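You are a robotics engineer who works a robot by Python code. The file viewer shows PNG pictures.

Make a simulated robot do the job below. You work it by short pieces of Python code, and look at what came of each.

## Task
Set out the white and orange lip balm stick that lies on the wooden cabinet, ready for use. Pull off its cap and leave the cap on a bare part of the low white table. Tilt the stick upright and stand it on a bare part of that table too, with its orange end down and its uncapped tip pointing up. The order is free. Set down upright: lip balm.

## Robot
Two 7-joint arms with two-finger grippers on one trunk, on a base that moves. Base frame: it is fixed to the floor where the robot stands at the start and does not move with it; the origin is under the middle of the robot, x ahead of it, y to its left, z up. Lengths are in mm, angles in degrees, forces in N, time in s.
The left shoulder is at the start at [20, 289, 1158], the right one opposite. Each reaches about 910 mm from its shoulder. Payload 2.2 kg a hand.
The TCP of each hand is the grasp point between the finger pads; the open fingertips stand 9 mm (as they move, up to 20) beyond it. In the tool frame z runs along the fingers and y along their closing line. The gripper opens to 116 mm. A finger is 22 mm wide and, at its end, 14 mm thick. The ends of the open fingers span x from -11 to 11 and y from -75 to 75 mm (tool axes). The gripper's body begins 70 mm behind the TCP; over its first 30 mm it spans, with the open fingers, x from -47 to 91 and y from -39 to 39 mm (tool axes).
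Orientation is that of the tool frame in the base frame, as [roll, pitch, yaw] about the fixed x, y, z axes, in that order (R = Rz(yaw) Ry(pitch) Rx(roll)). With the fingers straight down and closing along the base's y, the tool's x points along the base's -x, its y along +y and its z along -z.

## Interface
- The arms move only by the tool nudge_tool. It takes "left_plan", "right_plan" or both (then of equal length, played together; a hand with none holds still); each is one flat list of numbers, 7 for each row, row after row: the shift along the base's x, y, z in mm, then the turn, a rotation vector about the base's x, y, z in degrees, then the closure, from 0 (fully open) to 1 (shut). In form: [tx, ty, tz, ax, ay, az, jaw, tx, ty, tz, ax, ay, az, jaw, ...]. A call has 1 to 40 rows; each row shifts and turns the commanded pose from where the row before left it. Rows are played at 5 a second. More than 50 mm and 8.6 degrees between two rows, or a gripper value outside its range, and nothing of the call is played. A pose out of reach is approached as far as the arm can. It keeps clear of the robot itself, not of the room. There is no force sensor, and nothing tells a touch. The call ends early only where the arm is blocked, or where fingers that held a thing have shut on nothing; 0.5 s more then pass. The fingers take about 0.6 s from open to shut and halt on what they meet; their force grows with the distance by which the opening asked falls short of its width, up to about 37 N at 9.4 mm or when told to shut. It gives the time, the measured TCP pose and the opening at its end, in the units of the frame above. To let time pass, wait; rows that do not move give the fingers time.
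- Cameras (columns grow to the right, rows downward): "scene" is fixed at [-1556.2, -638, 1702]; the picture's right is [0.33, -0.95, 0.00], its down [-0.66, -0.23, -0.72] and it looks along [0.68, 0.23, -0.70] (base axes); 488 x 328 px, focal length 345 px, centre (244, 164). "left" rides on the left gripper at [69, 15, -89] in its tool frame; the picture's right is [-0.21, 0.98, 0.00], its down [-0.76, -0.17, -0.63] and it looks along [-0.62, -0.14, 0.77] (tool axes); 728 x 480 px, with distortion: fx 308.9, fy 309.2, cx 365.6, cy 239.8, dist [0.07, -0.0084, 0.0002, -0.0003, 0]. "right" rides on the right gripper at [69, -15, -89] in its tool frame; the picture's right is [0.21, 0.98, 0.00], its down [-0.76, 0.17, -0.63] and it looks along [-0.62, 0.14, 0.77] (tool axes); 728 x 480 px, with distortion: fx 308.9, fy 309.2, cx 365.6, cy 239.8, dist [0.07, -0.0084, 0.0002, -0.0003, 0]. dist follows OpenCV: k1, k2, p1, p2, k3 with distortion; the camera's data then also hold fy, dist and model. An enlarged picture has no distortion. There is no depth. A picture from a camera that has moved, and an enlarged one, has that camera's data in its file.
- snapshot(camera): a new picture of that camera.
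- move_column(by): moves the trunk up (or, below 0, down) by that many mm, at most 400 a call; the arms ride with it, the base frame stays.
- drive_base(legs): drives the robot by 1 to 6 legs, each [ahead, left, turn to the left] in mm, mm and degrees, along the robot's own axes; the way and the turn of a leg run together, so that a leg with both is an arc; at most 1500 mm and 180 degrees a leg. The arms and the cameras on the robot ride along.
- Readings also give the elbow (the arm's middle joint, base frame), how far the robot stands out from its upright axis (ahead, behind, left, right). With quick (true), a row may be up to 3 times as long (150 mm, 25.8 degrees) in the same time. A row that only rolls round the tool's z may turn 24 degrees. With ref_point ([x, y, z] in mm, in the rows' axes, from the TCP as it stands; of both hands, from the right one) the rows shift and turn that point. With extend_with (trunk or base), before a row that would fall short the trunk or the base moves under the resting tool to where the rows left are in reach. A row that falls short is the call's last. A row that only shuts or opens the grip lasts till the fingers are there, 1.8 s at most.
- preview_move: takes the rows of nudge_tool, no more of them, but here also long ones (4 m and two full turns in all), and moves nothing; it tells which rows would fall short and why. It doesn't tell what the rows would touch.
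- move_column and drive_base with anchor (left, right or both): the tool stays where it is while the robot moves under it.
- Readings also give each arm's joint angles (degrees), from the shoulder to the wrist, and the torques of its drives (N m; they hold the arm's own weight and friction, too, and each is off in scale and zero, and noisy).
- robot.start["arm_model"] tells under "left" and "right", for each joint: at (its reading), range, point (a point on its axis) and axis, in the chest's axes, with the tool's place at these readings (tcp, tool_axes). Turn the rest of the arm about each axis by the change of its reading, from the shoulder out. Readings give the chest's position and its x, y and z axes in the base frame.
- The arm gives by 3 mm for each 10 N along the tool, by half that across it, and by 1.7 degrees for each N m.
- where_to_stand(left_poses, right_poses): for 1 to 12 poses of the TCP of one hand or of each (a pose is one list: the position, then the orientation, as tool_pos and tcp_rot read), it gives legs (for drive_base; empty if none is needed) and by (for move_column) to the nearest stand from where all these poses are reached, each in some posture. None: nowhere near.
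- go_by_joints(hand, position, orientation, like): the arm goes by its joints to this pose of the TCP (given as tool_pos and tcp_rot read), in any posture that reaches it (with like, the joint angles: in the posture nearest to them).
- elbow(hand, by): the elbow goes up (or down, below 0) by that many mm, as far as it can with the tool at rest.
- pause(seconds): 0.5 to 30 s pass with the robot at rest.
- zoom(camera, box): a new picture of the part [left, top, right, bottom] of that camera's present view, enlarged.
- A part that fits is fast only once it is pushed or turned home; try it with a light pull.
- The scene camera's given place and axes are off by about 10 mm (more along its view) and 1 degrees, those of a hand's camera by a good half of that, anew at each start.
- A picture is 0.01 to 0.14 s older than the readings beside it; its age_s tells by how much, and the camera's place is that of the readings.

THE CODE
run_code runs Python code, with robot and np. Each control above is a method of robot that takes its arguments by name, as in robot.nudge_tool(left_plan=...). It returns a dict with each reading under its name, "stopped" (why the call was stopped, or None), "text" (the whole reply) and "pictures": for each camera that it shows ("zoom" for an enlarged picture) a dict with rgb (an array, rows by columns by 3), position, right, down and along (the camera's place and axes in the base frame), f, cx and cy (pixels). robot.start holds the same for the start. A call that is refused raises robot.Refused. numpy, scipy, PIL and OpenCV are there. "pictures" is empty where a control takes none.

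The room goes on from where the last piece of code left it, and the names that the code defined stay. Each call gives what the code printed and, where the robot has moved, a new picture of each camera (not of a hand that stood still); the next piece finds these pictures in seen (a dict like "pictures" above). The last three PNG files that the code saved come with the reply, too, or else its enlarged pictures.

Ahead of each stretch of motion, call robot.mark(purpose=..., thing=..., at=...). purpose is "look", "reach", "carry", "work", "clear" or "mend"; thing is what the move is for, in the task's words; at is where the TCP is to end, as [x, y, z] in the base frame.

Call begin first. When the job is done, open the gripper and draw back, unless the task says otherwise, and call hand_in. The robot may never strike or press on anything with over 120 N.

Request:
begin()

```text
The code runs in /workdir/runs/start0.
t: 0.0
left_tool_pos: [417.1, 390.4, 852.1]
left_tcp_rot: [-179.9, 0.0, 179.9]
left_width: 114.3
left_joint angles: [130.0, 47.7, 18.6, 117.4, 99.6, 44.7, -131.0]
left_joint torques: [18.97, -3.92, 7.31, -2.37, -0.19, -0.09, 0.0]
left_elbow: [232.1, 548.2, 1294.8]
right_tool_pos: [310.8, -424.0, 868.2]
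right_tcp_rot: [179.9, -0.1, -180.0]
right_width: 114.4
right_joint angles: [143.9, 23.0, -16.8, 134.8, -64.0, -8.4, 36.4]
right_joint torques: [12.39, -5.45, 0.39, -1.91, 0.12, -0.13, 0.11]
right_elbow: [238.9, -436.2, 1409.0]
trunk travel left (down, up): [-301.0, 189.0]
robot x, y, heading: [0.1, -2.6, -0.0]
stands out: [476.0, 274.0, 636.0, 510.0]
chest position: [4.3, -0.5, 1156.8]
chest axes: [[1.0, 0.0, -0.0034], [0.0, 1.0, -0.0003], [0.0034, 0.0003, 1.0]]
at 0 s; pictures: scene, right, left
```

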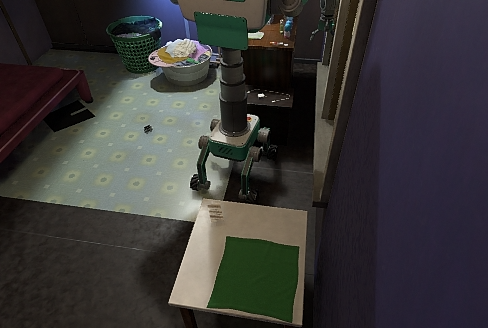

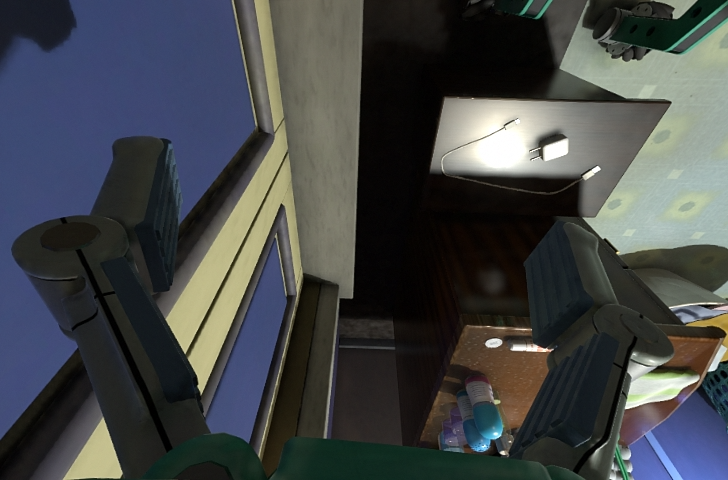

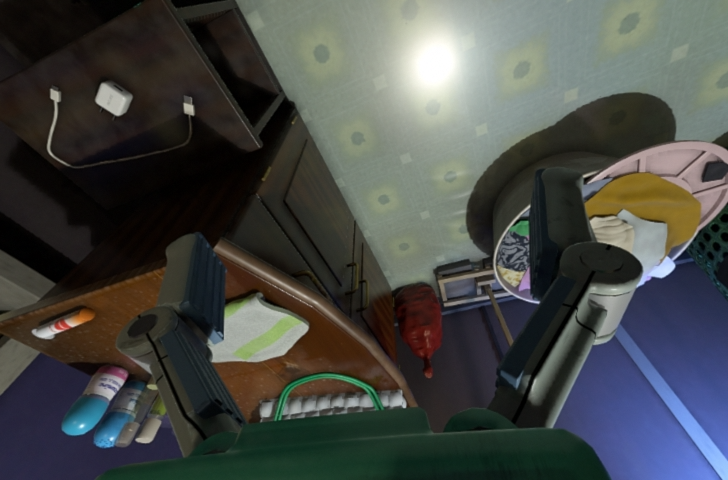

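```python
from PIL import Image
import json
print({k:v for k,v in robot.start.items() if k not in('pictures','text')})
for k,p in robot.start['pictures'].items():
    print(k,{a:(np.round(b,4).tolist() if a not in ('model',) else b) for a,b in p.items() if a!='rgb'})
z1=robot.zoom(camera='scene',box=[230,0,320,60])
z2=robot.zoom(camera='left',box=[10,280,130,360])
z3=robot.zoom(camera='right',box=[460,305,580,385])
print(z1['text'])
```

```text
{'stopped': None, 't': 0.0, 'left_tool_pos': [417.1, 390.4, 852.1], 'left_tcp_rot': [-179.9, 0.0, 179.9], 'left_width': 114.3, 'left_joint angles': [130.0, 47.7, 18.6, 117.4, 99.6, 44.7, -131.0], 'left_joint torques': [18.97, -3.92, 7.31, -2.37, -0.19, -0.09, 0.0], 'left_elbow': [232.1, 548.2, 1294.8], 'right_tool_pos': [310.8, -424.0, 868.2], 'right_tcp_rot': [179.9, -0.1, -180.0], 'right_width': 114.4, 'right_joint angles': [143.9, 23.0, -16.8, 134.8, -64.0, -8.4, 36.4], 'right_joint torques': [12.39, -5.45, 0.39, -1.91, 0.12, -0.13, 0.11], 'right_elbow': [238.9, -436.2, 1409.0], 'trunk travel left (down, up)': [-301.0, 189.0], 'robot x, y, heading': [0.1, -2.6, -0.0], 'stands out': [476.0, 274.0, 636.0, 510.0], 'chest position': [4.3, -0.5, 1156.8], 'chest axes': [[1.0, 0.0, -0.0034], [0.0, 1.0, -0.0003], [0.0034, 0.0003, 1.0]], 'arm_model': {'left': {'at': [130.02, 47.65, 18.59, 117.41, 99.63, 44.73, -130.98], 'range': [[-66.0, 170.0], [-23.0, 147.0], [-147.0, 147.0], [2.0, 144.0], [-164.0, 164.0], [-115.0, 115.0], [-172.0, 172.0]], 'point': [[16.1, 215.3, 1.1], [16.1, 288.3, 1.2], [72.3, 369.0, 48.7], [228.1, 550.5, 141.7], [303.9, 510.9, 69.4], [410.5, 389.6, -92.3], [410.8, 389.7, -147.3]], 'axis': [[0.0, -1.0, -0.0003], [-0.6457, -0.0002, 0.7636], [-0.5144, -0.7389, -0.4351], [-0.329, 0.6387, -0.6956], [-0.4662, 0.5307, 0.7078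], [0.7546, 0.6562, 0.0051], [-0.0062, -0.0006, 1.0]], 'slides': [False, False, False, False, False, False, False], 'tcp': [411.7, 389.8, -299.9], 'tool_axes': [[-1.0, -0.0005, -0.0062], [-0.0005, 1.0, 0.0005], [0.0062, 0.0006, -1.0]]}, 'right': {'at': [143.9, 23.05, -16.78, 134.78, -63.96, -8.41, 36.44], 'range': [[-66.0, 170.0], [-23.0, 147.0], [-147.0, 147.0], [2.0, 144.0], [-164.0, 164.0], [-115.0, 115.0], [-172.0, 172.0]], 'point': [[16.1, -215.9, 1.0], [16.1, -288.9, 1.0], [75.0, -331.7, 82.4], [234.7, -439.8, 251.9], [275.6, -444.9, 147.7], [303.8, -424.9, -78.1], [304.1, -424.9, -133.1]], 'axis': [[0.0, -1.0, -0.0003], [0.81, 0.0002, -0.5864], [0.5396, -0.3917, 0.7452], [0.4537, 0.881, 0.1346], [0.1233, 0.0875, -0.9885], [0.5939, -0.8045, 0.0029], [0.0057, 0.0006, -1.0]], 'slides': [False, False, False, False, False, False, False], 'tcp': [304.9, -424.8, -285.7], 'tool_axes': [[-1.0, 0.0002, -0.0057], [0.0002, 1.0, 0.0006], [0.0057, 0.0006, -1.0]]}}}
scene {'position': [-1556.2, -638.0, 1702.0], 'right': [0.3256, -0.9455, 0.0], 'down': [-0.6601, -0.2273, -0.716], 'along': [0.677, 0.2331, -0.6981], 'f': 344.9, 'cx': 244.0, 'cy': 164.0, 'age_s': 0.114}
right {'position': [240.9, -439.3, 957.6], 'right': [-0.214, 0.9768, -0.0002], 'down': [0.7571, 0.166, 0.632], 'along': [0.6173, 0.1351, -0.7751], 'f': 308.9, 'cx': 365.6, 'cy': 239.8, 'fy': 309.2, 'dist': [0.07, -0.0084, 0.0002, -0.0003, 0.0], 'model': 'radial', 'age_s': 0.129}
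left {'position': [348.1, 406.6, 941.3], 'right': [0.2146, 0.9767, 0.0001], 'down': [0.7569, -0.1663, 0.632], 'along': [0.6174, -0.1356, -0.7749], 'f': 308.9, 'cx': 365.6, 'cy': 239.8, 'fy': 309.2, 'dist': [0.07, -0.0084, 0.0002, -0.0003, 0.0], 'model': 'radial', 'age_s': 0.131}
5.42 times; it has an f, cx and cy of its own
at 0 s; pictures: 002_zoom.png, 003_zoom.png, 004_zoom.png
```

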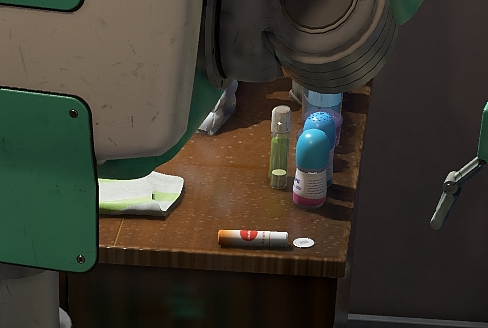

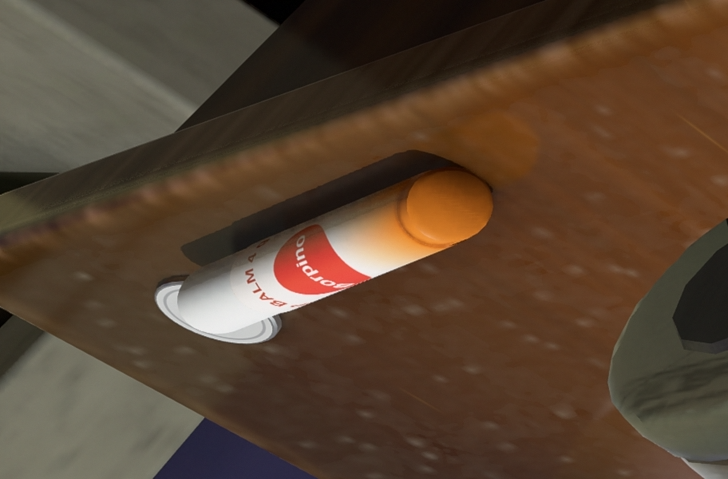

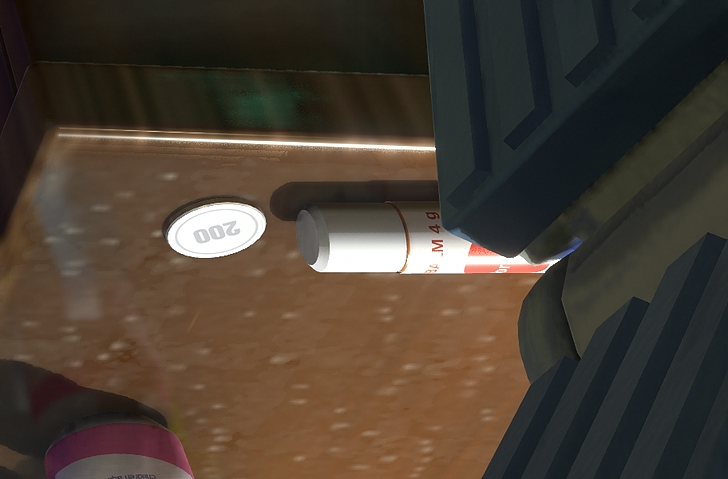

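```python
import cv2
from scipy.spatial.transform import Rotation as Rot
np.set_printoptions(precision=1,suppress=True)
def ray(p,u,v):
    if p.get('dist') is not None and np.any(np.array(p['dist'])!=0):
        K=np.array([[p['f'],0,p['cx']],[0,p.get('fy',p['f']),p['cy']],[0,0,1]])
        x,y=cv2.undistortPoints(np.array([[[u,v]]],float),K,np.array(p['dist'],float))[0,0]
    else:
        x=(u-p['cx'])/p['f'];y=(v-p['cy'])/p.get('fy',p['f'])
    d=x*np.array(p['right'])+y*np.array(p['down'])+np.array(p['along'])
    return np.array(p['position'],float),d/np.linalg.norm(d)
def tri(*rays):
    A=np.zeros((3,3));b=np.zeros(3)
    for o,d in rays:
        M=np.eye(3)-np.outer(d,d);A+=M;b+=M@o
    x=np.linalg.solve(A,b)
    return x,[float(np.linalg.norm(np.cross(x-o,d))) for o,d in rays]
def onz(p,u,v,z):
    o,d=ray(p,u,v);return o+d*(z-o[2])/d[2]
def proj(p,X):
    X=np.array(X,float)-np.array(p['position']);c=np.array([X@p['right'],X@p['down'],X@p['along']])
    x,y=c[0]/c[2],c[1]/c[2]
    if p.get('dist') is not None:
        k1,k2,p1,p2,k3=p['dist'];r=x*x+y*y;s=1+k1*r+k2*r*r+k3*r**3
        x,y=x*s+2*p1*x*y+p2*(r+2*x*x),y*s+p1*(r+2*y*y)+2*p2*x*y
    return np.array([p['f']*x+p['cx'],p.get('fy',p['f'])*y+p['cy']])
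Z1,Z2,Z3=[z['pictures']['zoom'] for z in(z1,z2,z3)]
print({a:b for a,b in Z2.items() if a!='rgb'})
print('coin',tri(ray(Z1,303.5,242.5),ray(Z2,218,309),ray(Z3,216,230)), tri(ray(Z2,218,309),ray(Z3,216,230)))
print('cap end',tri(ray(Z1,288,239.5),ray(Z2,208,304),ray(Z3,306,237)), tri(ray(Z2,208,304),ray(Z3,306,237)))
print('orange end',tri(ray(Z1,218,238),ray(Z2,450,206)))
z4=robot.zoom(camera='scene',box=[150,185,330,328])
z5=robot.zoom(camera='scene',box=[170,20,350,200])
z6=robot.zoom(camera='right',box=[400,290,728,480])
```

```text
{'position': array([348.1, 406.6, 941.3]), 'right': array([0.2, 1. , 0. ]), 'down': array([ 0.8, -0.2,  0.6]), 'along': array([ 0.6, -0.1, -0.8]), 'f': 1906.5, 'cx': 2084.8, 'cy': -231.0, 'age_s': 0.131}
coin (array([ 648.1, -155.4,  654.8]), [23.98438441645594, 8.12966647757232, 22.014071856490673]) (array([ 644.3, -133.8,  660.3]), [2.1125146082321797, 2.11251460823236])
cap end (array([ 635.1, -138.7,  663.1]), [23.90200335836082, 8.331400111144456, 21.986610114121593]) (array([ 631.8, -116.6,  668.9]), [1.232384027699589, 1.2323840276996096])
orange end (array([635.7, -71.9, 644.5]), [1.3743541750840684, 1.374354175084197])
at 0 s; pictures: 005_zoom.png, 006_zoom.png, 007_zoom.png
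```

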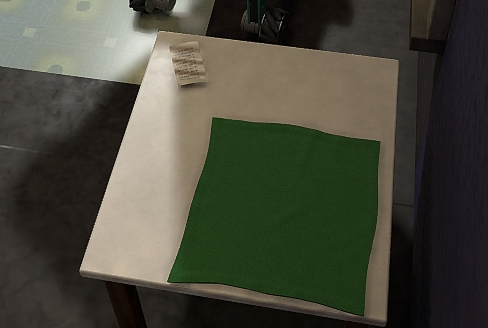

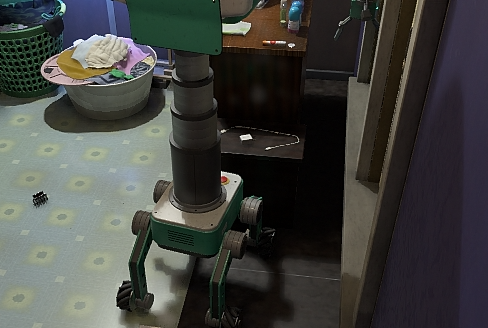

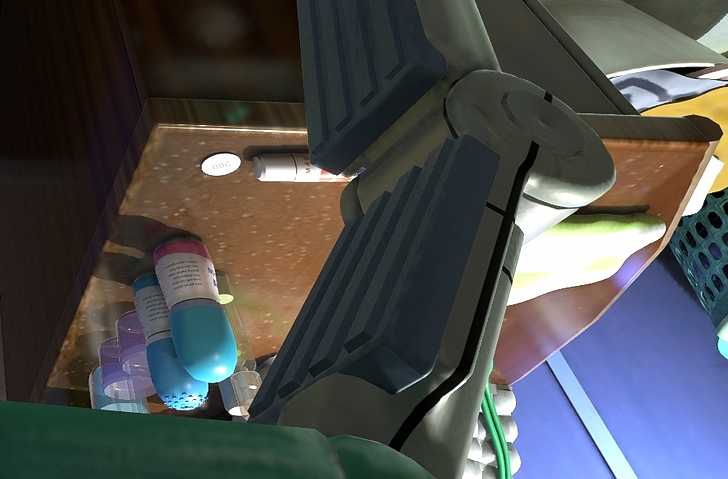

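```python
S=robot.start['pictures']['scene'];R0=robot.start['pictures']['right'];L0=robot.start['pictures']['left']
Z4,Z5,Z6=[z['pictures']['zoom'] for z in(z4,z5,z6)]
print('orange end',onz(Z2,450,206,669),'cap end',onz(Z3,306,237,669),'seam',onz(Z3,398,237,669), 'axis more',onz(Z3,438,237,669))
print('diam', 70/Z3['f']*((onz(Z3,380,237,669)-Z3['position'])@Z3['along']))
for z in(350,400,450,500):
    c=[onz(Z4,*q,z) for q in[(159,31),(398,59),(386,320),(80,270)]]
    print(z,[x[:2] for x in c],[round(np.linalg.norm(c[i]-c[i-1])) for i in range(4)])
print('cloth',[onz(Z4,*q,450)[:2] for q in[(212,118),(380,141),(364,316),(168,281)]])
print('paper',[onz(Z4,*q,450)[:2] for q in[(169,45),(198,42),(208,81),(178,85)]])
for n,q in dict(thing=(148,129),basin=(185,88),bed=(88,108),bed2=(0,165),wheelL=(200,190),wheelR=(246,201),wheelF=(272,155),mat=(95,115),wall=(322,250),wall2=(313,205)).items(): print(n,onz(S,*q,0))
print('bottle pink',onz(Z6,180,255,659),'cab corner',onz(Z6,155,123,659),'cab edge',onz(Z6,300,131,659),onz(Z6,720,143,659))
print('charger',tri(ray(R0,553,149),ray(L0,114,98)))
zc=tri(ray(R0,553,149),ray(L0,114,98))[0][2]-10
print('dark table',[onz(R0,*q,zc) for q in[(444,97),(670,101),(595,216),(425,212)]])
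print('bottle top',tri(ray(R0,491,428),ray(L0,76,425)))
z7=robot.zoom(camera='right',box=[470,200,690,400])
z8=robot.zoom(camera='scene',box=[290,0,400,230])
```

```text
orange end [610.4 -30.4 669. ] cap end [ 633.7 -115.7  669. ] seam [628.4 -91.2 669. ] axis more [626.  -80.6 669. ]
diam 19.076774782209835
350 [array([-551.3,  -70.8]), array([-455.8, -588.2]), array([-999.7, -679.1]), array([-1089.7,  -159.9])] [546, 526, 552, 527]
400 [array([-588.4,  -91.8]), array([-496.5, -590.1]), array([-1020.3,  -677.6]), array([-1106.9,  -177.6])] [526, 507, 531, 507]
450 [array([-625.6, -112.8]), array([-537.2, -591.9]), array([-1040.9,  -676.1]), array([-1124.2,  -195.3])] [505, 487, 511, 488]
500 [array([-662.8, -133.8]), array([-577.9, -593.8]), array([-1061.5,  -674.6]), array([-1141.4,  -213. ])] [485, 468, 490, 468]
cloth [array([-786.9, -291.9]), array([-733.4, -598.8]), array([-1046.1,  -642.8]), array([-1094.5,  -335.9])]
paper [array([-652.8, -146.9]), array([-626.5, -199.4]), array([-710.4, -254. ]), array([-738.1, -202.6])]
thing [221.8 775.3   0. ]
basin [859.  763.5   0. ]
bed [ 306.9 1402.8    0. ]
bed2 [-475.1 1553.     0. ]
wheelL [-230.7  123.7    0. ]
wheelR [-220.6 -191.6    0. ]
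wheelF [ 249.1 -231.5    0. ]
mat [ 242.1 1285.1    0. ]
wall [-418.4 -710.6    0. ]
wall2 [-114.  -601.2    0. ]
bottle pink [ 778.3 -102.5  659. ] cab corner [ 614.2 -196.7  659. ] cab edge [601.5 -96.9 659. ] [552.  193.4 659. ]
charger (array([410.7, -34.5, 375.2]), [2.333172610829686, 2.333172610829704])
dark table [array([ 363.8, -270. ,  365.2]), array([297.1, 112.5, 365.2]), array([534.2, 154.7, 365.2]), array([ 603. , -220.3,  365.2])]
bottle top (array([ 757.3, -113.3,  742.5]), [2.425915505698365, 2.4259155056983386])
at 0 s; pictures: 008_zoom.png, 009_zoom.png
```

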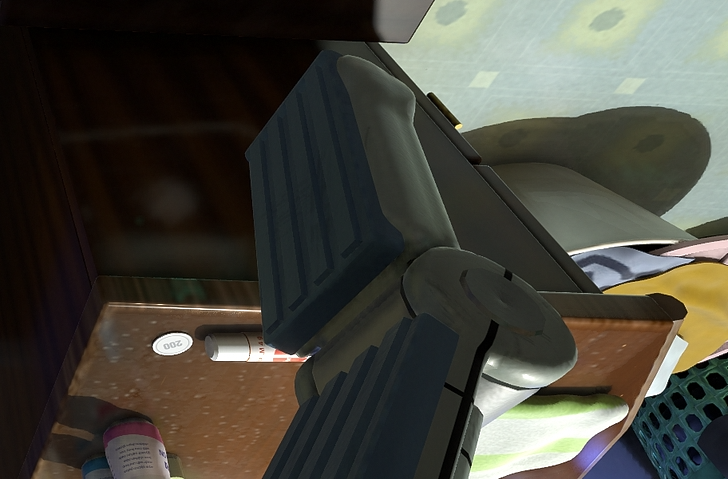

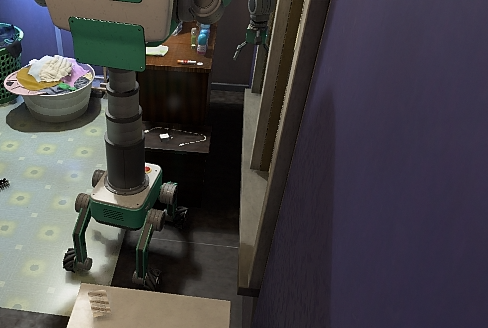

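```python
Z8=z8['pictures']['zoom']
s,e=tri(ray(Z8,247,91),ray(R0,353,298));print('sill far corner',s,e)
zs=s[2]
print('sill edge',[onz(R0,*q,zs) for q in[(353,298),(362,5)]],'near corner',onz(Z8,239,261,zs))
print('frame foot',[onz(R0,*q,zs) for q in[(302,272),(286,120),(272,5)]])
z9=robot.zoom(camera='scene',box=[295,0,385,90])
z10=robot.zoom(camera='scene',box=[280,130,380,230])
z11=robot.zoom(camera='scene',box=[170,100,300,215])
```

```text
sill far corner [ 787.4 -377.1  485.1] [28.339147902720505, 28.339147902720487]
sill edge [array([ 793.8, -348.2,  485.1]), array([ 265.4, -438.4,  485.1])] near corner [-391.  -588.   485.1]
frame foot [array([ 733.6, -471.3,  485.1]), array([ 418.7, -521.3,  485.1]), array([ 289.3, -542.7,  485.1])]
at 0 s; pictures: 010_zoom.png, 011_zoom.png, 012_zoom.png
```

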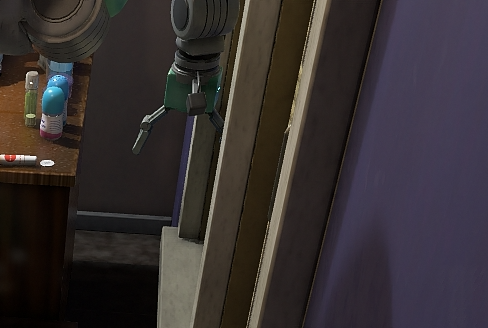

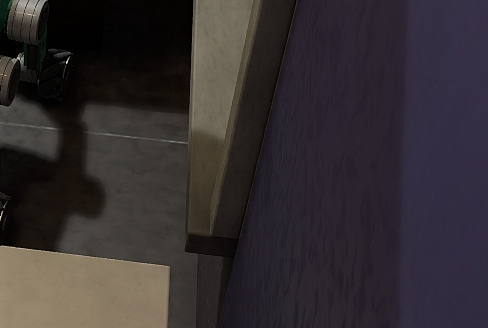

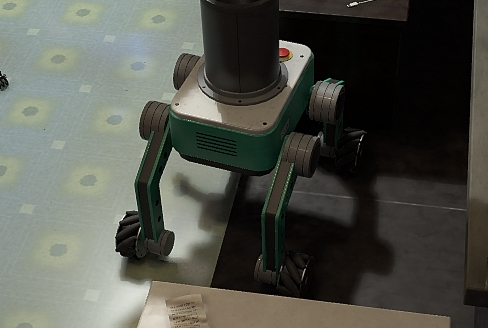

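```python
from scipy.optimize import least_squares
Z9=z9['pictures']['zoom'];Z11=z11['pictures']['zoom']
pts=[(Z1,(303.5,242.5),[644.3,-133.8,660.3]),(Z1,(288,239.5),[631.8,-116.6,668.9]),(Z5,(247,137),[410.7,-34.5,375.2]),(Z9,(137,152),[310.8,-360,859])]
A=np.array([ray(p,*q)[1] for p,q,X in pts]);B=np.array([(np.array(X)-S['position'])/np.linalg.norm(np.array(X)-S['position']) for p,q,X in pts])
Rc=Rot.from_rotvec(least_squares(lambda r:np.r_[(Rot.from_rotvec(r).apply(A)-B).ravel()/0.003,r/0.012],np.zeros(3)).x)
print(Rc.as_rotvec(degrees=True).round(2).tolist(),(Rc.apply(A)-B)*2400)
def fix(p):
    q=dict(p)
    for k in('right','down','along'): q[k]=Rc.apply(p[k])
    return q
s,e=tri(ray(fix(Z9),162,227),ray(R0,353,298));print('sill',s,e)
print('frame foot',[onz(R0,*q,s[2]) for q in[(302,272),(286,120),(272,5)]], onz(fix(Z8),239,261,s[2]))
print('orange',tri(ray(fix(Z1),218,238),ray(Z2,450,206)))
for z in(400,450,500):
    c=[onz(fix(Z4),*q,z) for q in[(159,31),(398,59),(386,320),(80,270)]]
    print(z,[x[:2] for x in c],[round(np.linalg.norm(c[i]-c[i-1])) for i in range(4)])
def RM(rpy): return Rot.from_euler('xyz',rpy,degrees=True).as_matrix()
def RPY(M): return Rot.from_matrix(M).as_euler('xyz',degrees=True)
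def unit(v): v=np.array(v,float);return v/np.linalg.norm(v)
def holdR(a,n,th):
    a=unit(a);n=unit(n);t=np.radians(th)
    z=-np.sin(t)*a+np.cos(t)*n;x=np.cos(t)*a+np.sin(t)*n
    return np.c_[x,np.cross(z,x),z]
a0=unit([633.7-610.4,-115.7+30.4,0])
Rg=holdR(a0,[0,0,-1],25)
print(RPY(Rg))
st=robot.start
P=np.array([610.4,-30.4,669])+a0*27-Rg[:,2]*90
rv=Rot.from_matrix(Rg@RM(st['right_tcp_rot']).T).as_rotvec(degrees=True)
r=robot.preview_move(right_plan=[*(P-st['right_tool_pos']),*rv,0.5])
print(P,rv);print(r)
```

```text
[0.74, -0.07, 0.77] [[-0.  -2.1 -1.1]
 [-0.6 -2.4 -2.4]
 [ 6.  -8.2  5.2]
 [-3.1 10.5 -3.3]]
sill [ 776.9 -348.7  499.7] [2.292966508571406, 2.2929665085713964]
frame foot [array([ 718.3, -470.3,  499.7]), array([ 413.2, -518.8,  499.7]), array([ 287.8, -539.5,  499.7])] [-402.3 -557.5  499.7]
orange (array([612.5, -34.5, 665.4]), [1.0746692524001284, 1.074669252400194])
400 [array([-588.1,  -58.4]), array([-494.1, -558.9]), array([-1018.3,  -653.6]), array([-1109.4,  -152.4])] [530, 509, 533, 509]
450 [array([-625.3,  -80.6]), array([-534.8, -562. ]), array([-1038.9,  -653. ]), array([-1126.6,  -171. ])] [509, 490, 512, 490]
500 [array([-662.5, -102.9]), array([-575.6, -565. ]), array([-1059.6,  -652.4]), array([-1143.7,  -189.7])] [489, 470, 492, 470]
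[180.   25.  -74.7]
[627.5 -93.1 750.6] [ 22.9 -17.7 103.4]
{'stopped': None, 'text': 'every row is in reach', 'every row is in reach': '', 'pictures': {}}
at 0 s; pictures: scene
```

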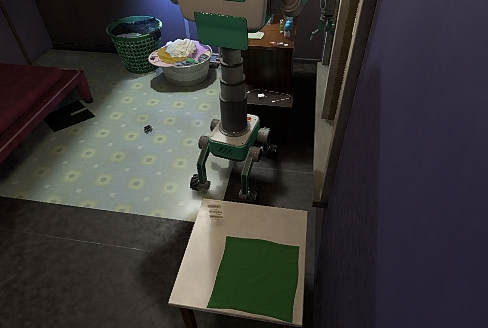

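```python
AM=robot.start['arm_model']
def fk(side,q):
    m=AM[side];R=np.eye(3);t=np.zeros(3);pts=[]
    for i in range(7):
        p=np.array(m['point'][i]);ax=unit(m['axis'][i])
        pts.append(R@p+t)
        Ri=Rot.from_rotvec(ax*np.radians(q[i]-m['at'][i])).as_matrix()
        t=R@(p-Ri@p)+t;R=R@Ri
    return R@np.array(m['tcp'])+t,R@np.array(m['tool_axes']).T,np.array(pts)
def ik(side,P,R,q0,w=0.05):
    lo,hi=np.array(AM[side]['range']).T
    def f(q):
        p,M,_=fk(side,q)
        return np.r_[p-P,Rot.from_matrix(M@R.T).as_rotvec(degrees=True)*5,w*(q-q0)]
    r=least_squares(f,np.clip(q0,lo+2.1,hi-2.1),bounds=(lo+2,hi-2))
    return r.x,np.linalg.norm(r.fun[:6])
def sim(side,q,P1,R1,n=8,show=4):
    q=np.array(q,float);P0,R0_,_=fk(side,q);rv=Rot.from_matrix(R1@R0_.T).as_rotvec()
    for i in range(1,n+1):
        q,e=ik(side,P0+(np.array(P1)-P0)*i/n,Rot.from_rotvec(rv*i/n).as_matrix()@R0_,q)
        if i%show==0 or e>2: print('  ',i,q,round(e,1),'elbow',fk(side,q)[2][3],'wrist',fk(side,q)[2][5])
    return q
C0=np.array(st['chest position'])
print(fk('right',st['right_joint angles'])[0]+C0)
for dz in(0,-150):
    print('trunk',dz);C=C0+[0,0,dz]
    q=sim('right',st['right_joint angles'],P-C,Rg,show=2)
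    q=sim('right',q,P+Rg[:,2]*76-C,Rg,n=2,show=2)
    q=sim('right',q,P+[0,0,60]-C,Rg,n=2,show=2)
    for yaw in(0,30,60):
        print('upright yaw',yaw)
        Ru=holdR([0,0,1],[np.cos(np.radians(yaw)),np.sin(np.radians(yaw)),0],25)
        q2=sim('right',q,[520,-40,-300],Ru)
        q3=sim('right',q2,[520,-40,-380],Ru,n=2,show=2)
```

```text
[ 309.1 -425.4  871.2]
trunk 0
   2 [133.1  26.2   2.2 124.6 -67.8 -13.   22.8] 0.0 elbow [ 275.8 -448.6  202.5] wrist [ 372.9 -365.5 -109.9]
   4 [116.6  30.9  24.7 108.3 -63.8 -24.4  -6.2] 0.0 elbow [ 313.6 -464.8  119.5] wrist [ 453.6 -307.9 -144.5]
   6 [ 97.3  26.7  46.5  84.2 -55.1 -38.  -43.8] 0.0 elbow [ 351.4 -432.3   23.3] wrist [ 545.6 -246.7 -181. ]
   8 [ 79.8   8.4  62.8  41.8 -46.6 -59.2 -86.7] 0.1 elbow [ 372.3 -314.3  -76.5] wrist [ 646.3 -177.2 -218. ]
   2 [ 69.4  -2.7  64.1  21.  -45.6 -61.2 -94.5] 0.1 elbow [ 351.  -243.6 -137.9] wrist [ 637.8 -146.2 -286.9]
   2 [ 86.8  11.9  62.4  50.7 -46.5 -60.1 -81.5] 0.0 elbow [ 376.8 -336.7  -32.5] wrist [ 646.4 -177.2 -158. ]
upright yaw 0
   4 [ 109.7    1.    38.7   91.2 -100.2  -39.2  -42.2] 0.0 elbow [ 367.  -275.7  102. ] wrist [ 482.7  -65.7 -135.6]
   8 [ 111.4  -17.7   28.6  109.6 -146.3  -73.3  -20. ] 0.0 elbow [ 344.4 -163.7  101.4] wrist [ 331.8  -40.  -212.3]
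   2 [  98.7  -20.1   22.7  100.2 -150.2  -74.9  -17.9] 0.0 elbow [ 354.2 -152.3   25.1] wrist [ 331.8  -40.  -292.4]
upright yaw 30
   4 [ 104.1   13.1   46.5   96.1 -117.1  -35.2  -50.4] 0.1 elbow [ 370.  -349.2   68.9] wrist [ 476.9 -109.8 -143.6]
   7 [  81.9   27.4   70.6  111.5 -162.   -57.3  -80.2] 25.7 elbow [ 348.4 -430.   -55.7] wrist [ 389.7 -115.  -169.7]
   8 [  16.5   15.6  145.   113.4 -162.   -52.9 -170. ] 36.0 elbow [ 142.8 -369.6 -332.1] wrist [ 379.6 -164.2 -207.2]
   1 [  14.9   16.9  143.3  109.  -162.   -46.1 -170. ] 20.6 elbow [ 132.5 -377.1 -334. ] wrist [ 381.3 -166.4 -246.7]
   2 [  13.7   17.5  141.7  103.8 -162.   -39.4 -170. ] 40.7 elbow [ 124.9 -379.8 -335.8] wrist [ 382.8 -167.7 -287. ]
upright yaw 60
   4 [  96.9   23.4   54.5   96.1 -116.7  -26.   -73.7] 0.1 elbow [ 359.8 -410.3   25.8] wrist [ 488.4 -156.4 -155.6]
   8 [  70.2   39.4   79.9  106.4 -162.   -13.7 -125.6] 0.0 elbow [ 297.7 -496.2 -105.2] wrist [ 425.9 -202.9 -212.3]
   2 [  56.7   36.4   86.6   97.  -162.    -8.9 -136.2] 0.0 elbow [ 276.  -479.8 -170.9] wrist [ 425.9 -202.9 -292.3]
trunk -150
   2 [139.5  30.    3.8 126.4 -63.5 -20.   18.2] 0.0 elbow [ 244.4 -469.4  221.9] wrist [ 372.9 -365.5  -72.4]
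   4 [126.6  33.7  26.  112.1 -57.6 -31.9  -9.5] 0.0 elbow [ 281.4 -479.7  164.5] wrist [ 453.6 -307.9  -69.5]
   6 [110.9  29.   45.9  91.  -49.5 -44.8 -42.1] 0.0 elbow [ 331.1 -445.8   99.4] wrist [ 545.7 -246.7  -68.5]
   8 [ 96.9  14.2  60.7  57.6 -42.6 -63.4 -77.5] 0.1 elbow [ 374.8 -352.    30.1] wrist [ 646.3 -177.2  -68. ]
   2 [ 90.3   9.7  59.7  53.8 -43.8 -58.3 -78.1] 0.0 elbow [ 379.6 -323.7  -11.6] wrist [ 637.9 -146.2 -136.9]
   2 [102.1  15.1  61.8  59.  -41.4 -67.5 -75.3] 0.0 elbow [ 369.7 -356.9   63.1] wrist [ 646.4 -177.2   -8. ]
upright yaw 0
   4 [118.4   3.   41.2  94.7 -90.4 -41.4 -49.5] 0.0 elbow [ 347.5 -287.5  155. ] wrist [482.6 -65.7 -60.5]
   8 [ 111.5  -18.    28.4  109.6 -146.2  -73.1  -19.7] 0.0 elbow [ 343.6 -162.1  102. ] wrist [ 331.8  -40.  -212.3]
   2 [  98.9  -20.4   22.5  100.2 -150.1  -74.7  -17.6] 0.0 elbow [ 353.5 -150.9   25.7] wrist [ 331.8  -40.  -292.4]
upright yaw 30
   4 [ 114.    13.8   46.6   99.8 -105.   -35.4  -56.9] 0.1 elbow [ 352.3 -353.6  128.7] wrist [ 476.9 -109.8  -68.6]
   7 [  83.4   27.9   70.9  113.4 -162.   -58.3  -79.6] 19.1 elbow [ 348.3 -433.4  -46.6] wrist [ 385.8 -116.5 -156.5]
   8 [  16.5   15.6  145.   113.4 -162.   -52.9 -170. ] 36.0 elbow [ 142.8 -369.6 -332.1] wrist [ 379.6 -164.2 -207.2]
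   1 [  14.9   16.9  143.3  109.  -162.   -46.1 -170. ] 20.6 elbow [ 132.5 -377.1 -334. ] wrist [ 381.3 -166.4 -246.7]
   2 [  13.7   17.5  141.7  103.8 -162.   -39.4 -170. ] 40.7 elbow [ 124.9 -379.8 -335.8] wrist [ 382.8 -167.7 -287. ]
upright yaw 60
   4 [ 107.6   23.8   52.8  100.3 -104.   -26.7  -79. ] 0.1 elbow [ 348.5 -413.3   87.8] wrist [ 488.4 -156.4  -80.6]
   8 [  70.2   39.4   79.9  106.4 -162.   -13.7 -125.6] 0.1 elbow [ 297.7 -496.2 -105.2] wrist [ 425.9 -202.9 -212.3]
   2 [  56.7   36.4   86.6   97.  -162.    -8.9 -136.2] 0.0 elbow [ 276.  -479.8 -170.9] wrist [ 425.9 -202.9 -292.3]
at 0 s; pictures: none, as the robot has not moved
```

```python
def dirv(y): return np.array([np.cos(np.radians(y)),np.sin(np.radians(y)),0])
FL=np.diag([-1,-1,1.])
for cam in('down','up'):
  for yaw,pit in((-60,60),(-90,60),(-120,60),(-90,45),(-90,20)):
    print('left cam',cam,'yaw',yaw,'pitch',pit)
    Rl=holdR([0,0,1],dirv(yaw),pit)
    if cam=='down':Rl=Rl@FL
    q=sim('left',st['left_joint angles'],[500,0,-220],Rl,n=8,show=8)
print('right')
C=C0+[-25,150,-150]
q=sim('right',st['right_joint angles'],P-C,Rg,show=2)
q=sim('right',q,P+Rg[:,2]*76-C,Rg,n=2,show=2)
q=sim('right',q,P+[0,0,60]-C,Rg,n=2,show=2)
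for yaw in(60,75,90,105):
    print(yaw);q2=sim('right',q,[500,0,-260],holdR([0,0,1],dirv(yaw),25),n=12,show=3)
    q3=sim('right',q2,[520,-30,-375],holdR([0,0,1],dirv(yaw),25),n=3,show=3)
```

```text
left cam down yaw -60 pitch 60
   8 [ 115.8   14.5   51.5  104.8   94.1   27.3 -152.2] 0.0 elbow [346.8 355.9 141. ] wrist [448.1  89.8 -40.2]
left cam down yaw -90 pitch 60
   6 [  97.7   35.6   72.   111.1   90.2   51.9 -170. ] 16.5 elbow [327.6 476.2  34.6] wrist [445.7 171.6 -50.2]
   7 [ 106.2   26.6   61.9  110.6   90.    39.  -170. ] 44.3 elbow [344.3 426.6  82.4] wrist [434.6 129.9 -50.8]
   8 [ 116.8   14.2   47.9  109.4   90.    18.7 -170. ] 69.7 elbow [345.2 355.3 145. ] wrist [427.2  99.8 -59.8]
left cam down yaw -120 pitch 60
   4 [  91.4   47.8   77.9  115.1   90.3   63.9 -170. ] 20.6 elbow [283.3 537.4   2. ] wrist [438.5 244.3 -60.6]
   5 [ 104.    38.1   62.8  117.1   90.    49.5 -170. ] 59.8 elbow [314.1 490.8  61.7] wrist [420.1 194.  -59.1]
   6 [ 126.2   13.8   30.2  118.7   89.9    7.8 -170. ] 92.7 elbow [319.6 359.6 191.6] wrist [403.7 176.5 -79.2]
   8 [ 126.9  -20.6    7.1   81.1   43.8  -58.  -128.3] 0.0 elbow [305.7 156.8 180.9] wrist [551.8  89.9 -40.2]
left cam down yaw -90 pitch 45
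   6 [ 102.2   39.    62.7  114.5   90.1   33.3 -170. ] 19.8 elbow [312.6 495.6  51.7] wrist [433.6 205.6 -71.5]
   7 [ 112.7   26.7   48.   113.2   89.9   13.3 -170. ] 42.1 elbow [333.4 430.9 112.5] wrist [430.7 171.2 -79.8]
   8 [ 125.7   -1.5   21.    97.4   58.   -33.2 -128.2] 0.1 elbow [327.6 267.4 190.9] wrist [499.8 146.8 -73.2]
left cam down yaw -90 pitch 20
   8 [ 109.4   17.2   34.5   96.1   60.   -37.7 -146.5] 0.0 elbow [357.2 378.9  95.5] wrist [ 499.9  195.  -148.9]
left cam up yaw -60 pitch 60
   8 [130.4  -2.2  30.8 104.8 161.5   6.5 -23.8] 0.0 elbow [309.1 258.1 217.3] wrist [448.2  89.9 -40.2]
left cam up yaw -90 pitch 60
   8 [118.7   9.9  42.9  95.  153.8  28.1 -53.6] 0.0 elbow [344.3 329.8 156.2] wrist [500.1 103.8 -40.2]
left cam up yaw -120 pitch 60
   8 [110.3   9.7  50.9  81.1 153.7  52.  -83.1] 0.0 elbow [362.9 325.9 109.7] wrist [552.   89.9 -40.2]
left cam up yaw -90 pitch 45
   8 [110.7  19.9  49.   97.4 162.   22.4 -69.8] 0.0 elbow [350.7 390.  106.9] wrist [500.1 146.8 -73.2]
left cam up yaw -90 pitch 20
   8 [ 83.   34.2  75.6  96.  162.   25.  -88.4] 0.0 elbow [331.  467.8 -44.4] wrist [ 500.1  195.1 -149. ]
right
   2 [141.   36.4   1.6 123.4 -62.3 -24.3  10.5] 0.0 elbow [ 224.6 -504.   210.1] wrist [ 379.1 -403.   -72.4]
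   4 [127.8  42.5  23.  107.5 -54.9 -37.3 -22.3] 0.0 elbow [ 251.8 -525.9  148.5] wrist [ 466.1 -382.9  -69.5]
   6 [111.7  38.4  42.4  85.4 -45.3 -50.9 -57.6] 0.0 elbow [ 301.5 -498.7   90.6] wrist [ 564.4 -359.2  -68.5]
   8 [ 97.   23.9  56.2  50.5 -37.7 -71.  -93.7] 0.1 elbow [ 358.9 -412.7   26.8] wrist [ 671.3 -327.2  -68. ]
   2 [ 90.9  20.8  55.8  49.8 -38.3 -64.6 -93.6] 0.0 elbow [ 365.9 -393.9   -9.8] wrist [ 662.9 -296.2 -136.9]
   2 [102.5  24.7  56.6  52.1 -37.2 -75.1 -91.2] 0.0 elbow [ 353.2 -417.3   59.3] wrist [ 671.4 -327.2   -8. ]
60
   3 [109.5  30.8  54.5  83.8 -57.2 -47.1 -98.7] 0.0 elbow [ 328.9 -453.6   93.4] wrist [ 577.9 -256.9  -21.4]
   6 [113.   29.9  48.2 103.1 -95.  -23.8 -89.6] 0.1 elbow [ 325.  -450.3  110.7] wrist [ 490.9 -211.4  -60.6]
   9 [  96.7   34.9   62.   112.2 -147.1  -27.   -84.3] 0.0 elbow [ 329.9 -474.6   24.2] wrist [ 430.3 -184.7 -116.3]
   12 [  74.    35.9   80.2  111.8 -162.   -22.  -121.2] 0.0 elbow [ 315.7 -477.5  -89.6] wrist [ 405.9 -162.9 -172.3]
   3 [  57.    35.4   86.8   97.2 -162.   -10.2 -135.8] 0.0 elbow [ 279.9 -474.2 -171.1] wrist [ 425.9 -192.9 -287.3]
75
   3 [ 107.3   32.8   57.2   83.3  -55.4  -47.1 -104.7] 0.0 elbow [ 326.6 -463.9   81.3] wrist [ 580.1 -268.8  -26.2]
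   6 [ 107.8   34.6   53.8  100.7  -80.1  -22.8 -114.1] 0.0 elbow [ 320.3 -475.1   80.4] wrist [ 503.3 -233.8  -68.7]
   9 [  96.2   36.7   61.4  107.1 -120.7  -12.  -117.5] 0.0 elbow [ 324.2 -484.3   20.7] wrist [ 459.3 -210.6 -123.3]
   12 [  88.5   32.5   63.3  104.1 -142.3    1.6 -136.6] 0.0 elbow [ 337.8 -460.8  -20.2] wrist [ 451.3 -181.8 -172.3]
   3 [  76.    30.3   62.1   88.8 -146.4   12.3 -141.8] 0.0 elbow [ 331.5 -448.5  -91.5] wrist [ 471.2 -211.8 -287.3]
90
   3 [ 104.8   34.5   60.2   82.2  -52.9  -47.7 -111.1] 0.0 elbow [ 324.7 -472.9   67.6] wrist [ 584.  -281.1  -31.8]
   6 [  98.3   39.4   65.4   96.9  -66.9  -28.5 -138. ] 0.0 elbow [ 314.2 -497.8   32.5] wrist [ 520.3 -254.6  -78.3]
   9 [  66.6   40.2  100.4  102.4  -89.7  -34.8 -170. ] 14.1 elbow [ 292.1 -500.4 -111.2] wrist [ 482.3 -222.1 -126.7]
   10 [  87.5   37.4   69.8  106.3  -90.1  -10.7 -170. ] 38.5 elbow [ 322.4 -486.7  -22.2] wrist [ 455.6 -200.8 -142.2]
   12 [ 105.    17.4   37.    94.  -127.3   31.7 -142.7] 0.0 elbow [ 363.3 -379.7   69.6] wrist [ 500.  -188.2 -172.3]
   3 [  90.1   15.1   34.4   77.7 -130.6   39.4 -146.1] 0.0 elbow [ 372.3 -366.9  -22.8] wrist [ 519.9 -218.2 -287.3]
105
   3 [ 101.9   35.9   63.6   80.5  -49.7  -49.2 -117.8] 0.0 elbow [ 323.3 -479.9   52.7] wrist [ 589.6 -293.7  -38.6]
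   6 [  89.6   41.    76.    91.6  -55.4  -36.3 -157.5] 0.0 elbow [ 310.7 -504.9   -7.7] wrist [ 541.5 -272.8  -89.9]
   8 [  51.    33.7  127.3   96.7  -89.8  -58.8 -170. ] 25.9 elbow [ 274.8 -469.9 -182.9] wrist [ 513.5 -241.9 -112.4]
   9 [  63.8   38.6  105.5  104.1  -90.1  -40.7 -170. ] 68.0 elbow [ 292.3 -492.5 -124.6] wrist [ 475.4 -209.1 -114.9]
   12 [ 101.1   15.3   40.2   81.8 -151.6   46.4 -126.5] 0.0 elbow [ 370.3 -365.5   47.6] wrist [ 548.7 -181.8 -172.3]
   3 [  85.7   12.5   38.7   63.6 -153.8   54.  -131.7] 0.0 elbow [ 373.1 -348.9  -48.9] wrist [ 568.6 -211.8 -287.3]
at 0 s; pictures: none, as the robot has not moved
```

```python
state=dict(robot.start);JAW={'left':0.0,'right':0.0}
def upd(r,v=True):
    global state
    for k,x in r.items():
        if k not in('pictures','text'): state[k]=x
    if v: print({k:r[k] for k in r if k not in('pictures','text','chest axes') })
    return r
def pose(s): return np.array(state[s+'_tool_pos'],float),RM(state[s+'_tcp_rot'])
def jw(w): return float(np.clip(1-w/116,0,1))
def ease(n):
    t=(np.arange(n)+.5)/n;v=np.minimum(1,np.minimum(t,1-t)/0.25*0.8+0.2)
    return np.r_[0,np.cumsum(v)/v.sum()]
def rows(s,P1,R1,j1,n,via=None):
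    P0,Ra=pose(s);P1=np.array(P1,float);R1=Ra if R1 is None else R1;j0=JAW[s];j1=j0 if j1 is None else j1
    rv=Rot.from_matrix(R1@Ra.T).as_rotvec(degrees=True);u=ease(n)
    V=(P0+P1)/2 if via is None else np.array(via,float)
    X=np.array([(1-t)**2*P0+2*t*(1-t)*V+t*t*P1 for t in u])
    return np.array([[*(X[i+1]-X[i]),*(rv*(u[i+1]-u[i])),j0+(j1-j0)*min(1,(i+1)/min(n,4))] for i in range(n)])
def plan(step=40,ang=7.5,**h):
    for n in range(1,41):
        o={s:rows(s,g[0],g[1],g[2],n,g[3] if len(g)>3 else None) for s,g in h.items()}
        if all(np.linalg.norm(a[:,:3],axis=1).max()<=step and np.linalg.norm(a[:,3:6],axis=1).max()<=ang for a in o.values()): return o
    raise Exception('too long')
def play(o,**k):
    r=robot.nudge_tool(**{s+'_plan':[float(x) for x in np.array(a).ravel()] for s,a in o.items()},**k)
    for s,a in o.items(): JAW[s]=float(np.array(a)[-1,6])
    return upd(r)
def prev(o): 
    t=robot.preview_move(**{s+'_plan':[float(x) for x in np.array(a).ravel()] for s,a in o.items()})['text'];print(t);return t
print('pink bottle',onz(fix(Z1),308,206,659))
robot.mark(purpose='reach',thing='lip balm stick',at=[618,-62,683])
upd(robot.drive_base(legs=[[-25,140,0]]))
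upd(robot.move_column(by=-150))
o=plan(right=(P,Rg,jw(56),[430,-170,790]))
if prev(o).startswith('every'): play(o)
```

```text
pink bottle [ 748.8 -114.4  659. ]
{'stopped': None, 't': 1.9, 'left_tool_pos': [394.1, 532.7, 852.3], 'left_tcp_rot': [-179.8, -0.1, -180.0], 'left_width': 114.3, 'left_joint angles': [130.0, 47.7, 18.6, 117.3, 99.7, 44.8, -131.1], 'left_joint torques': [19.08, -4.12, 8.41, -2.74, -0.08, -0.12, 0.02], 'left_elbow': [206.8, 692.4, 1298.6], 'right_tool_pos': [287.1, -282.0, 869.4], 'right_tcp_rot': [-180.0, -0.1, -180.0], 'right_width': 114.4, 'right_joint angles': [143.9, 23.1, -16.7, 134.7, -63.9, -8.6, 36.4], 'right_joint torques': [11.89, -5.89, 0.18, -1.93, 0.07, -0.1, 0.14], 'right_elbow': [214.7, -298.7, 1409.4], 'trunk travel left (down, up)': [-301.0, 189.0], 'robot x, y, heading': [-23.4, 143.2, -0.2], 'stands out': [476.0, 292.0, 637.0, 509.0], 'chest position': [-20.0, 141.1, 1156.6]}
{'stopped': None, 't': 4.9, 'left_tool_pos': [391.6, 532.0, 703.1], 'left_tcp_rot': [-179.9, -0.1, 179.9], 'left_width': 114.3, 'left_joint angles': [130.0, 47.7, 18.7, 117.3, 99.8, 44.8, -131.1], 'left_joint torques': [19.15, -4.1, 8.37, -3.29, -0.14, -0.1, -0.06], 'left_elbow': [208.3, 691.5, 1146.9], 'right_tool_pos': [285.6, -282.8, 718.9], 'right_tcp_rot': [179.9, -0.1, -180.0], 'right_width': 114.4, 'right_joint angles': [143.9, 23.1, -16.6, 134.7, -63.9, -8.7, 36.4], 'right_joint torques': [11.72, -5.6, 0.31, -1.7, 0.13, -0.04, 0.12], 'right_elbow': [216.1, -300.2, 1259.1], 'trunk travel left (down, up)': [-151.0, 339.0], 'robot x, y, heading': [-23.4, 143.1, -0.2], 'stands out': [476.0, 292.0, 636.0, 511.0], 'chest position': [-20.2, 141.3, 1007.5]}
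every row is in reach
{'stopped': None, 't': 9.5, 'left_tool_pos': [391.6, 532.4, 702.8], 'left_tcp_rot': [-179.8, -0.1, 179.9], 'left_width': 114.3, 'left_joint angles': [130.3, 47.8, 18.5, 117.6, 99.6, 44.9, -131.0], 'left_joint torques': [19.46, -3.2, 7.62, -3.21, -0.11, -0.09, 0.01], 'left_elbow': [208.8, 691.7, 1147.1], 'right_tool_pos': [629.0, -92.8, 751.1], 'right_tcp_rot': [180.0, 24.9, -74.5], 'right_width': 54.8, 'right_joint angles': [98.3, 24.0, 55.9, 52.6, -37.8, -70.0, -92.3], 'right_joint torques': [24.16, 0.45, 5.63, -3.87, 0.63, -0.09, 0.17], 'right_elbow': [339.8, -273.9, 1038.4], "right joints allow a turn about the tool's z of": [290.0, -80.0], 'trunk travel left (down, up)': [-151.0, 339.0], 'robot x, y, heading': [-23.3, 143.1, -0.2], 'stands out': [725.0, 292.0, 637.0, 493.0], 'chest position': [-20.3, 141.1, 1005.4]}
at 10 s; pictures: scene, right, left
```

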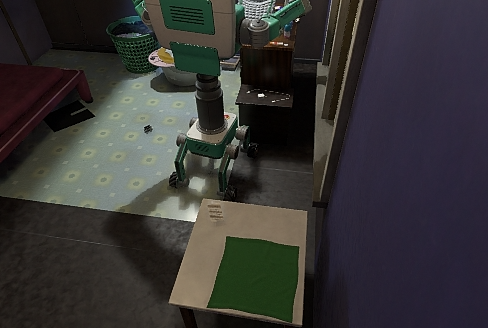

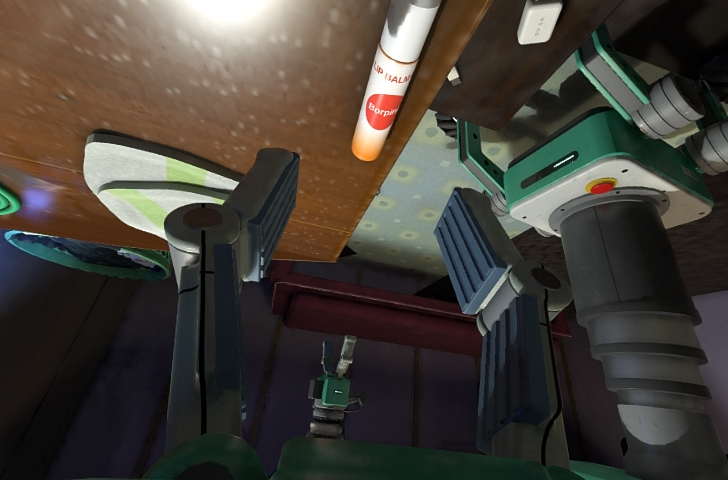

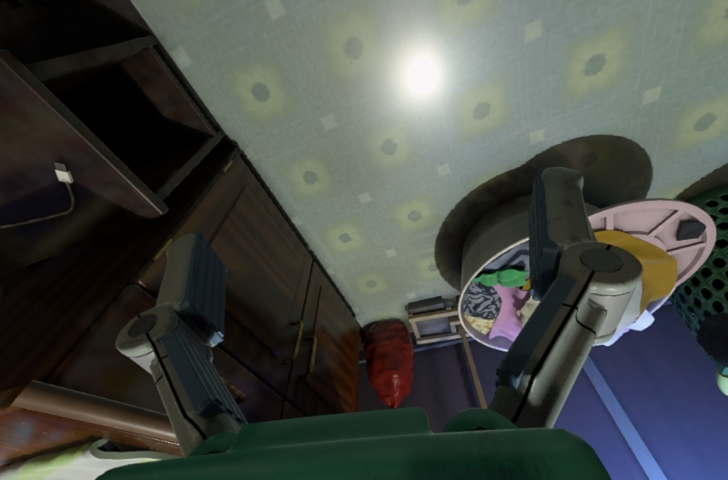

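```python
R1=seen['right'];T1=pose('right')
Za=robot.zoom(camera='right',box=[260,0,530,178])['pictures']['zoom']
Zb=robot.zoom(camera='right',box=[200,120,540,344])['pictures']['zoom']
Zc=robot.zoom(camera='right',box=[250,325,420,445])['pictures']['zoom']
```

```text
at 10 s; pictures: 020_zoom.png, 021_zoom.png, 022_zoom.png
```

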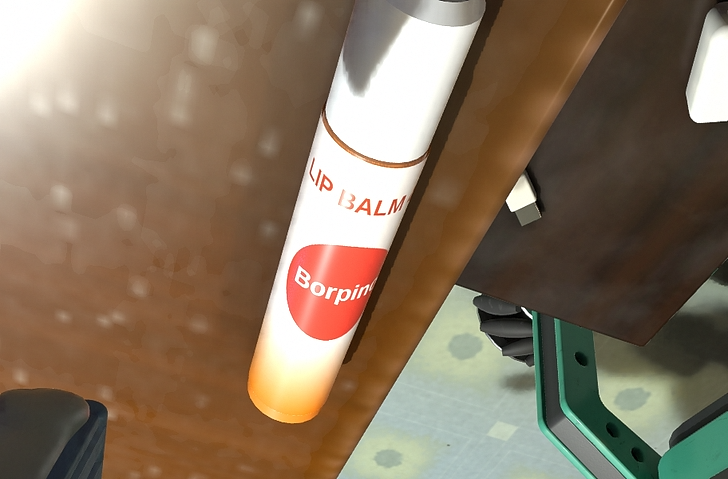

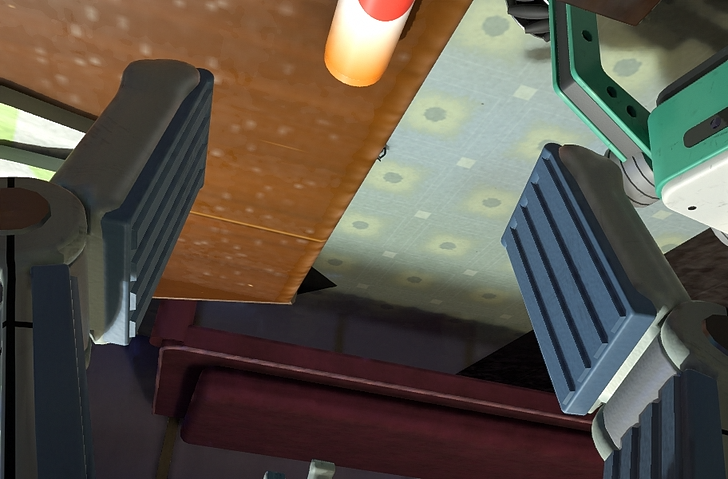

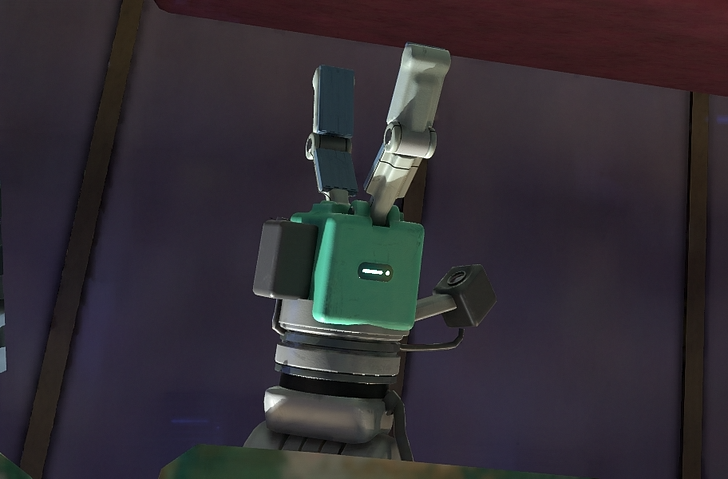

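```python
def totool(p,T):
    q=dict(p);q['position']=T[1].T@(np.array(p['position'])-T[0])
    for k in('right','down','along'): q[k]=T[1].T@np.array(p[k])
    return q
def onplane(p,u,v,n,c):
    o,d=ray(p,u,v);n=np.array(n,float);return o+d*(c-o@n)/(d@n)
Zt=totool(Zb,T1);print(Zt['position'])
for q in[(548,146),(501,240),(640,320),(560,411)]: print(onplane(Zt,*q,[0,1,0],27.4))
for q in[(213,77),(203,185),(131,226),(128,345)]: print(onplane(Zt,*q,[0,1,0],-27.4))
sil=[(Za,[(346,4),(322,114),(299,195),(275,280),(250,375),(484,14),(428,152),(388,250),(356,330),(323,405)]),
     (Z3,[(325,202),(430,201),(330,272),(500,274)]),
     (Z2,[(190,279),(300,228),(420,174),(270,318),(370,277),(465,238)])]
def cyl(x):
    c=np.array([x[0],-70,x[1]]);a=dirv(x[2]);out=[]
    for k,(p,qs) in enumerate(sil):
        for q in qs:
            o,d=ray(p,*q);out.append((abs((c-o)@unit(np.cross(d,a)))-x[3])*[1,.5,.15][k])
    return out
r=least_squares(cyl,[621,669,-75,9.5]);print(r.x,r.fun)
c=np.array([r.x[0],-70,r.x[1]]);a=dirv(r.x[2]);rad=r.x[3]
def along(p,u,v,c,a):
    o,d=ray(p,u,v);s=np.linalg.lstsq(np.c_[a,-d],o-c,rcond=None)[0];return s[0]
for n,q in dict(oL=(248,392),oR=(320,411),seamL=(323,112),seamR=(428,152),capL=(347,0),capR=(485,10)).items(): print(n,along(Za,*q,c,a))
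print('top lines',[along(Za,*q,c+[0,0,rad],a) for q in[(280,421),(370,162),(413,18)]])
print('Z3 cap end',along(Z3,306,237,c,a),'seam',along(Z3,388,202,c,a),along(Z3,402,273,c,a),'Z2 orange',along(Z2,450,206,c,a))
```

```text
[ 67.6 -13.  -89.2]
[22.8 27.4  1.6]
[ 2.6 27.4  3.1]
[ 24.9  27.4 -38.6]
[  5.3  27.4 -35.8]
[ 10.8 -27.4  26.8]
[-12.9 -27.4  25.9]
[ 20.3 -27.4 -31.6]
[  2.5 -27.4 -32.7]
[618.4 671.9 -76.4   8.9] [ 0.5 -0.3 -0.1  0.  -0.2  0.1  0.1  0.   0.1 -0.4  0.1  0.1 -0.1  0.4
 -0.2 -0.   0.1 -0.2 -0.2 -0.2]
oL -23.94625665005613
oR -21.727551792298996
seamL 41.36390013314838
seamR 41.686425459997906
capL 57.36313418202326
capR 62.67951046908726
top lines [np.float64(-19.844473395046094), np.float64(41.98915382769154), np.float64(62.41504837878184)]
Z3 cap end 50.1070699632184 seam 26.701336934265413 26.05364985730866 Z2 orange -45.429479571170546
at 10 s; pictures: none, as the robot has not moved
```

```python
rr=robot.zoom(camera='right',box=[400,180,610,320]);Zr=rr['pictures']['zoom']
Zl=robot.zoom(camera='right',box=[150,140,375,290])['pictures']['zoom']
print({k:v for k,v in rr.items() if k!='pictures'})
for p in(Za,Zb,Zr,Zl,R1): print({a:(np.round(b,4).tolist() if a!='model' else b) for a,b in p.items() if a!='rgb'})
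Zs=robot.zoom(camera='right',box=[330,0,480,100])['pictures']['zoom']
```

```text
{'stopped': None, 'text': '3.44 times; it has an f, cx and cy of its own', '3.44 times; it has an f, cx and cy of its own': ''}
{'position': [667.9, -184.6, 803.6], 'right': [-0.8902, -0.4467, -0.0898], 'down': [-0.2706, 0.3597, 0.893], 'along': [-0.3666, 0.8192, -0.4411], 'f': 846.9, 'cx': 286.2, 'cy': 638.1, 'age_s': 0.115}
{'position': [667.9, -184.6, 803.6], 'right': [-0.8902, -0.4467, -0.0898], 'down': [-0.2706, 0.3597, 0.893], 'along': [-0.3666, 0.8192, -0.4411], 'f': 667.1, 'cx': 354.8, 'cy': 255.8, 'age_s': 0.115}
{'position': [667.9, -184.6, 803.6], 'right': [-0.8902, -0.4467, -0.0898], 'down': [-0.2706, 0.3597, 0.893], 'along': [-0.3666, 0.8192, -0.4411], 'f': 1062.7, 'cx': -100.4, 'cy': 204.6, 'age_s': 0.115}
{'position': [667.9, -184.6, 803.6], 'right': [-0.8902, -0.4467, -0.0898], 'down': [-0.2706, 0.3597, 0.893], 'along': [-0.3666, 0.8192, -0.4411], 'f': 992.5, 'cx': 684.6, 'cy': 318.0, 'age_s': 0.115}
{'position': [667.9, -184.6, 803.6], 'right': [-0.8902, -0.4467, -0.0898], 'down': [-0.2706, 0.3597, 0.893], 'along': [-0.3666, 0.8192, -0.4411], 'f': 308.9, 'cx': 365.6, 'cy': 239.8, 'fy': 309.2, 'dist': [0.07, -0.0084, 0.0002, -0.0003, 0.0], 'model': 'radial', 'age_s': 0.115}
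at 10 s; pictures: 023_zoom.png, 024_zoom.png, 025_zoom.png
```

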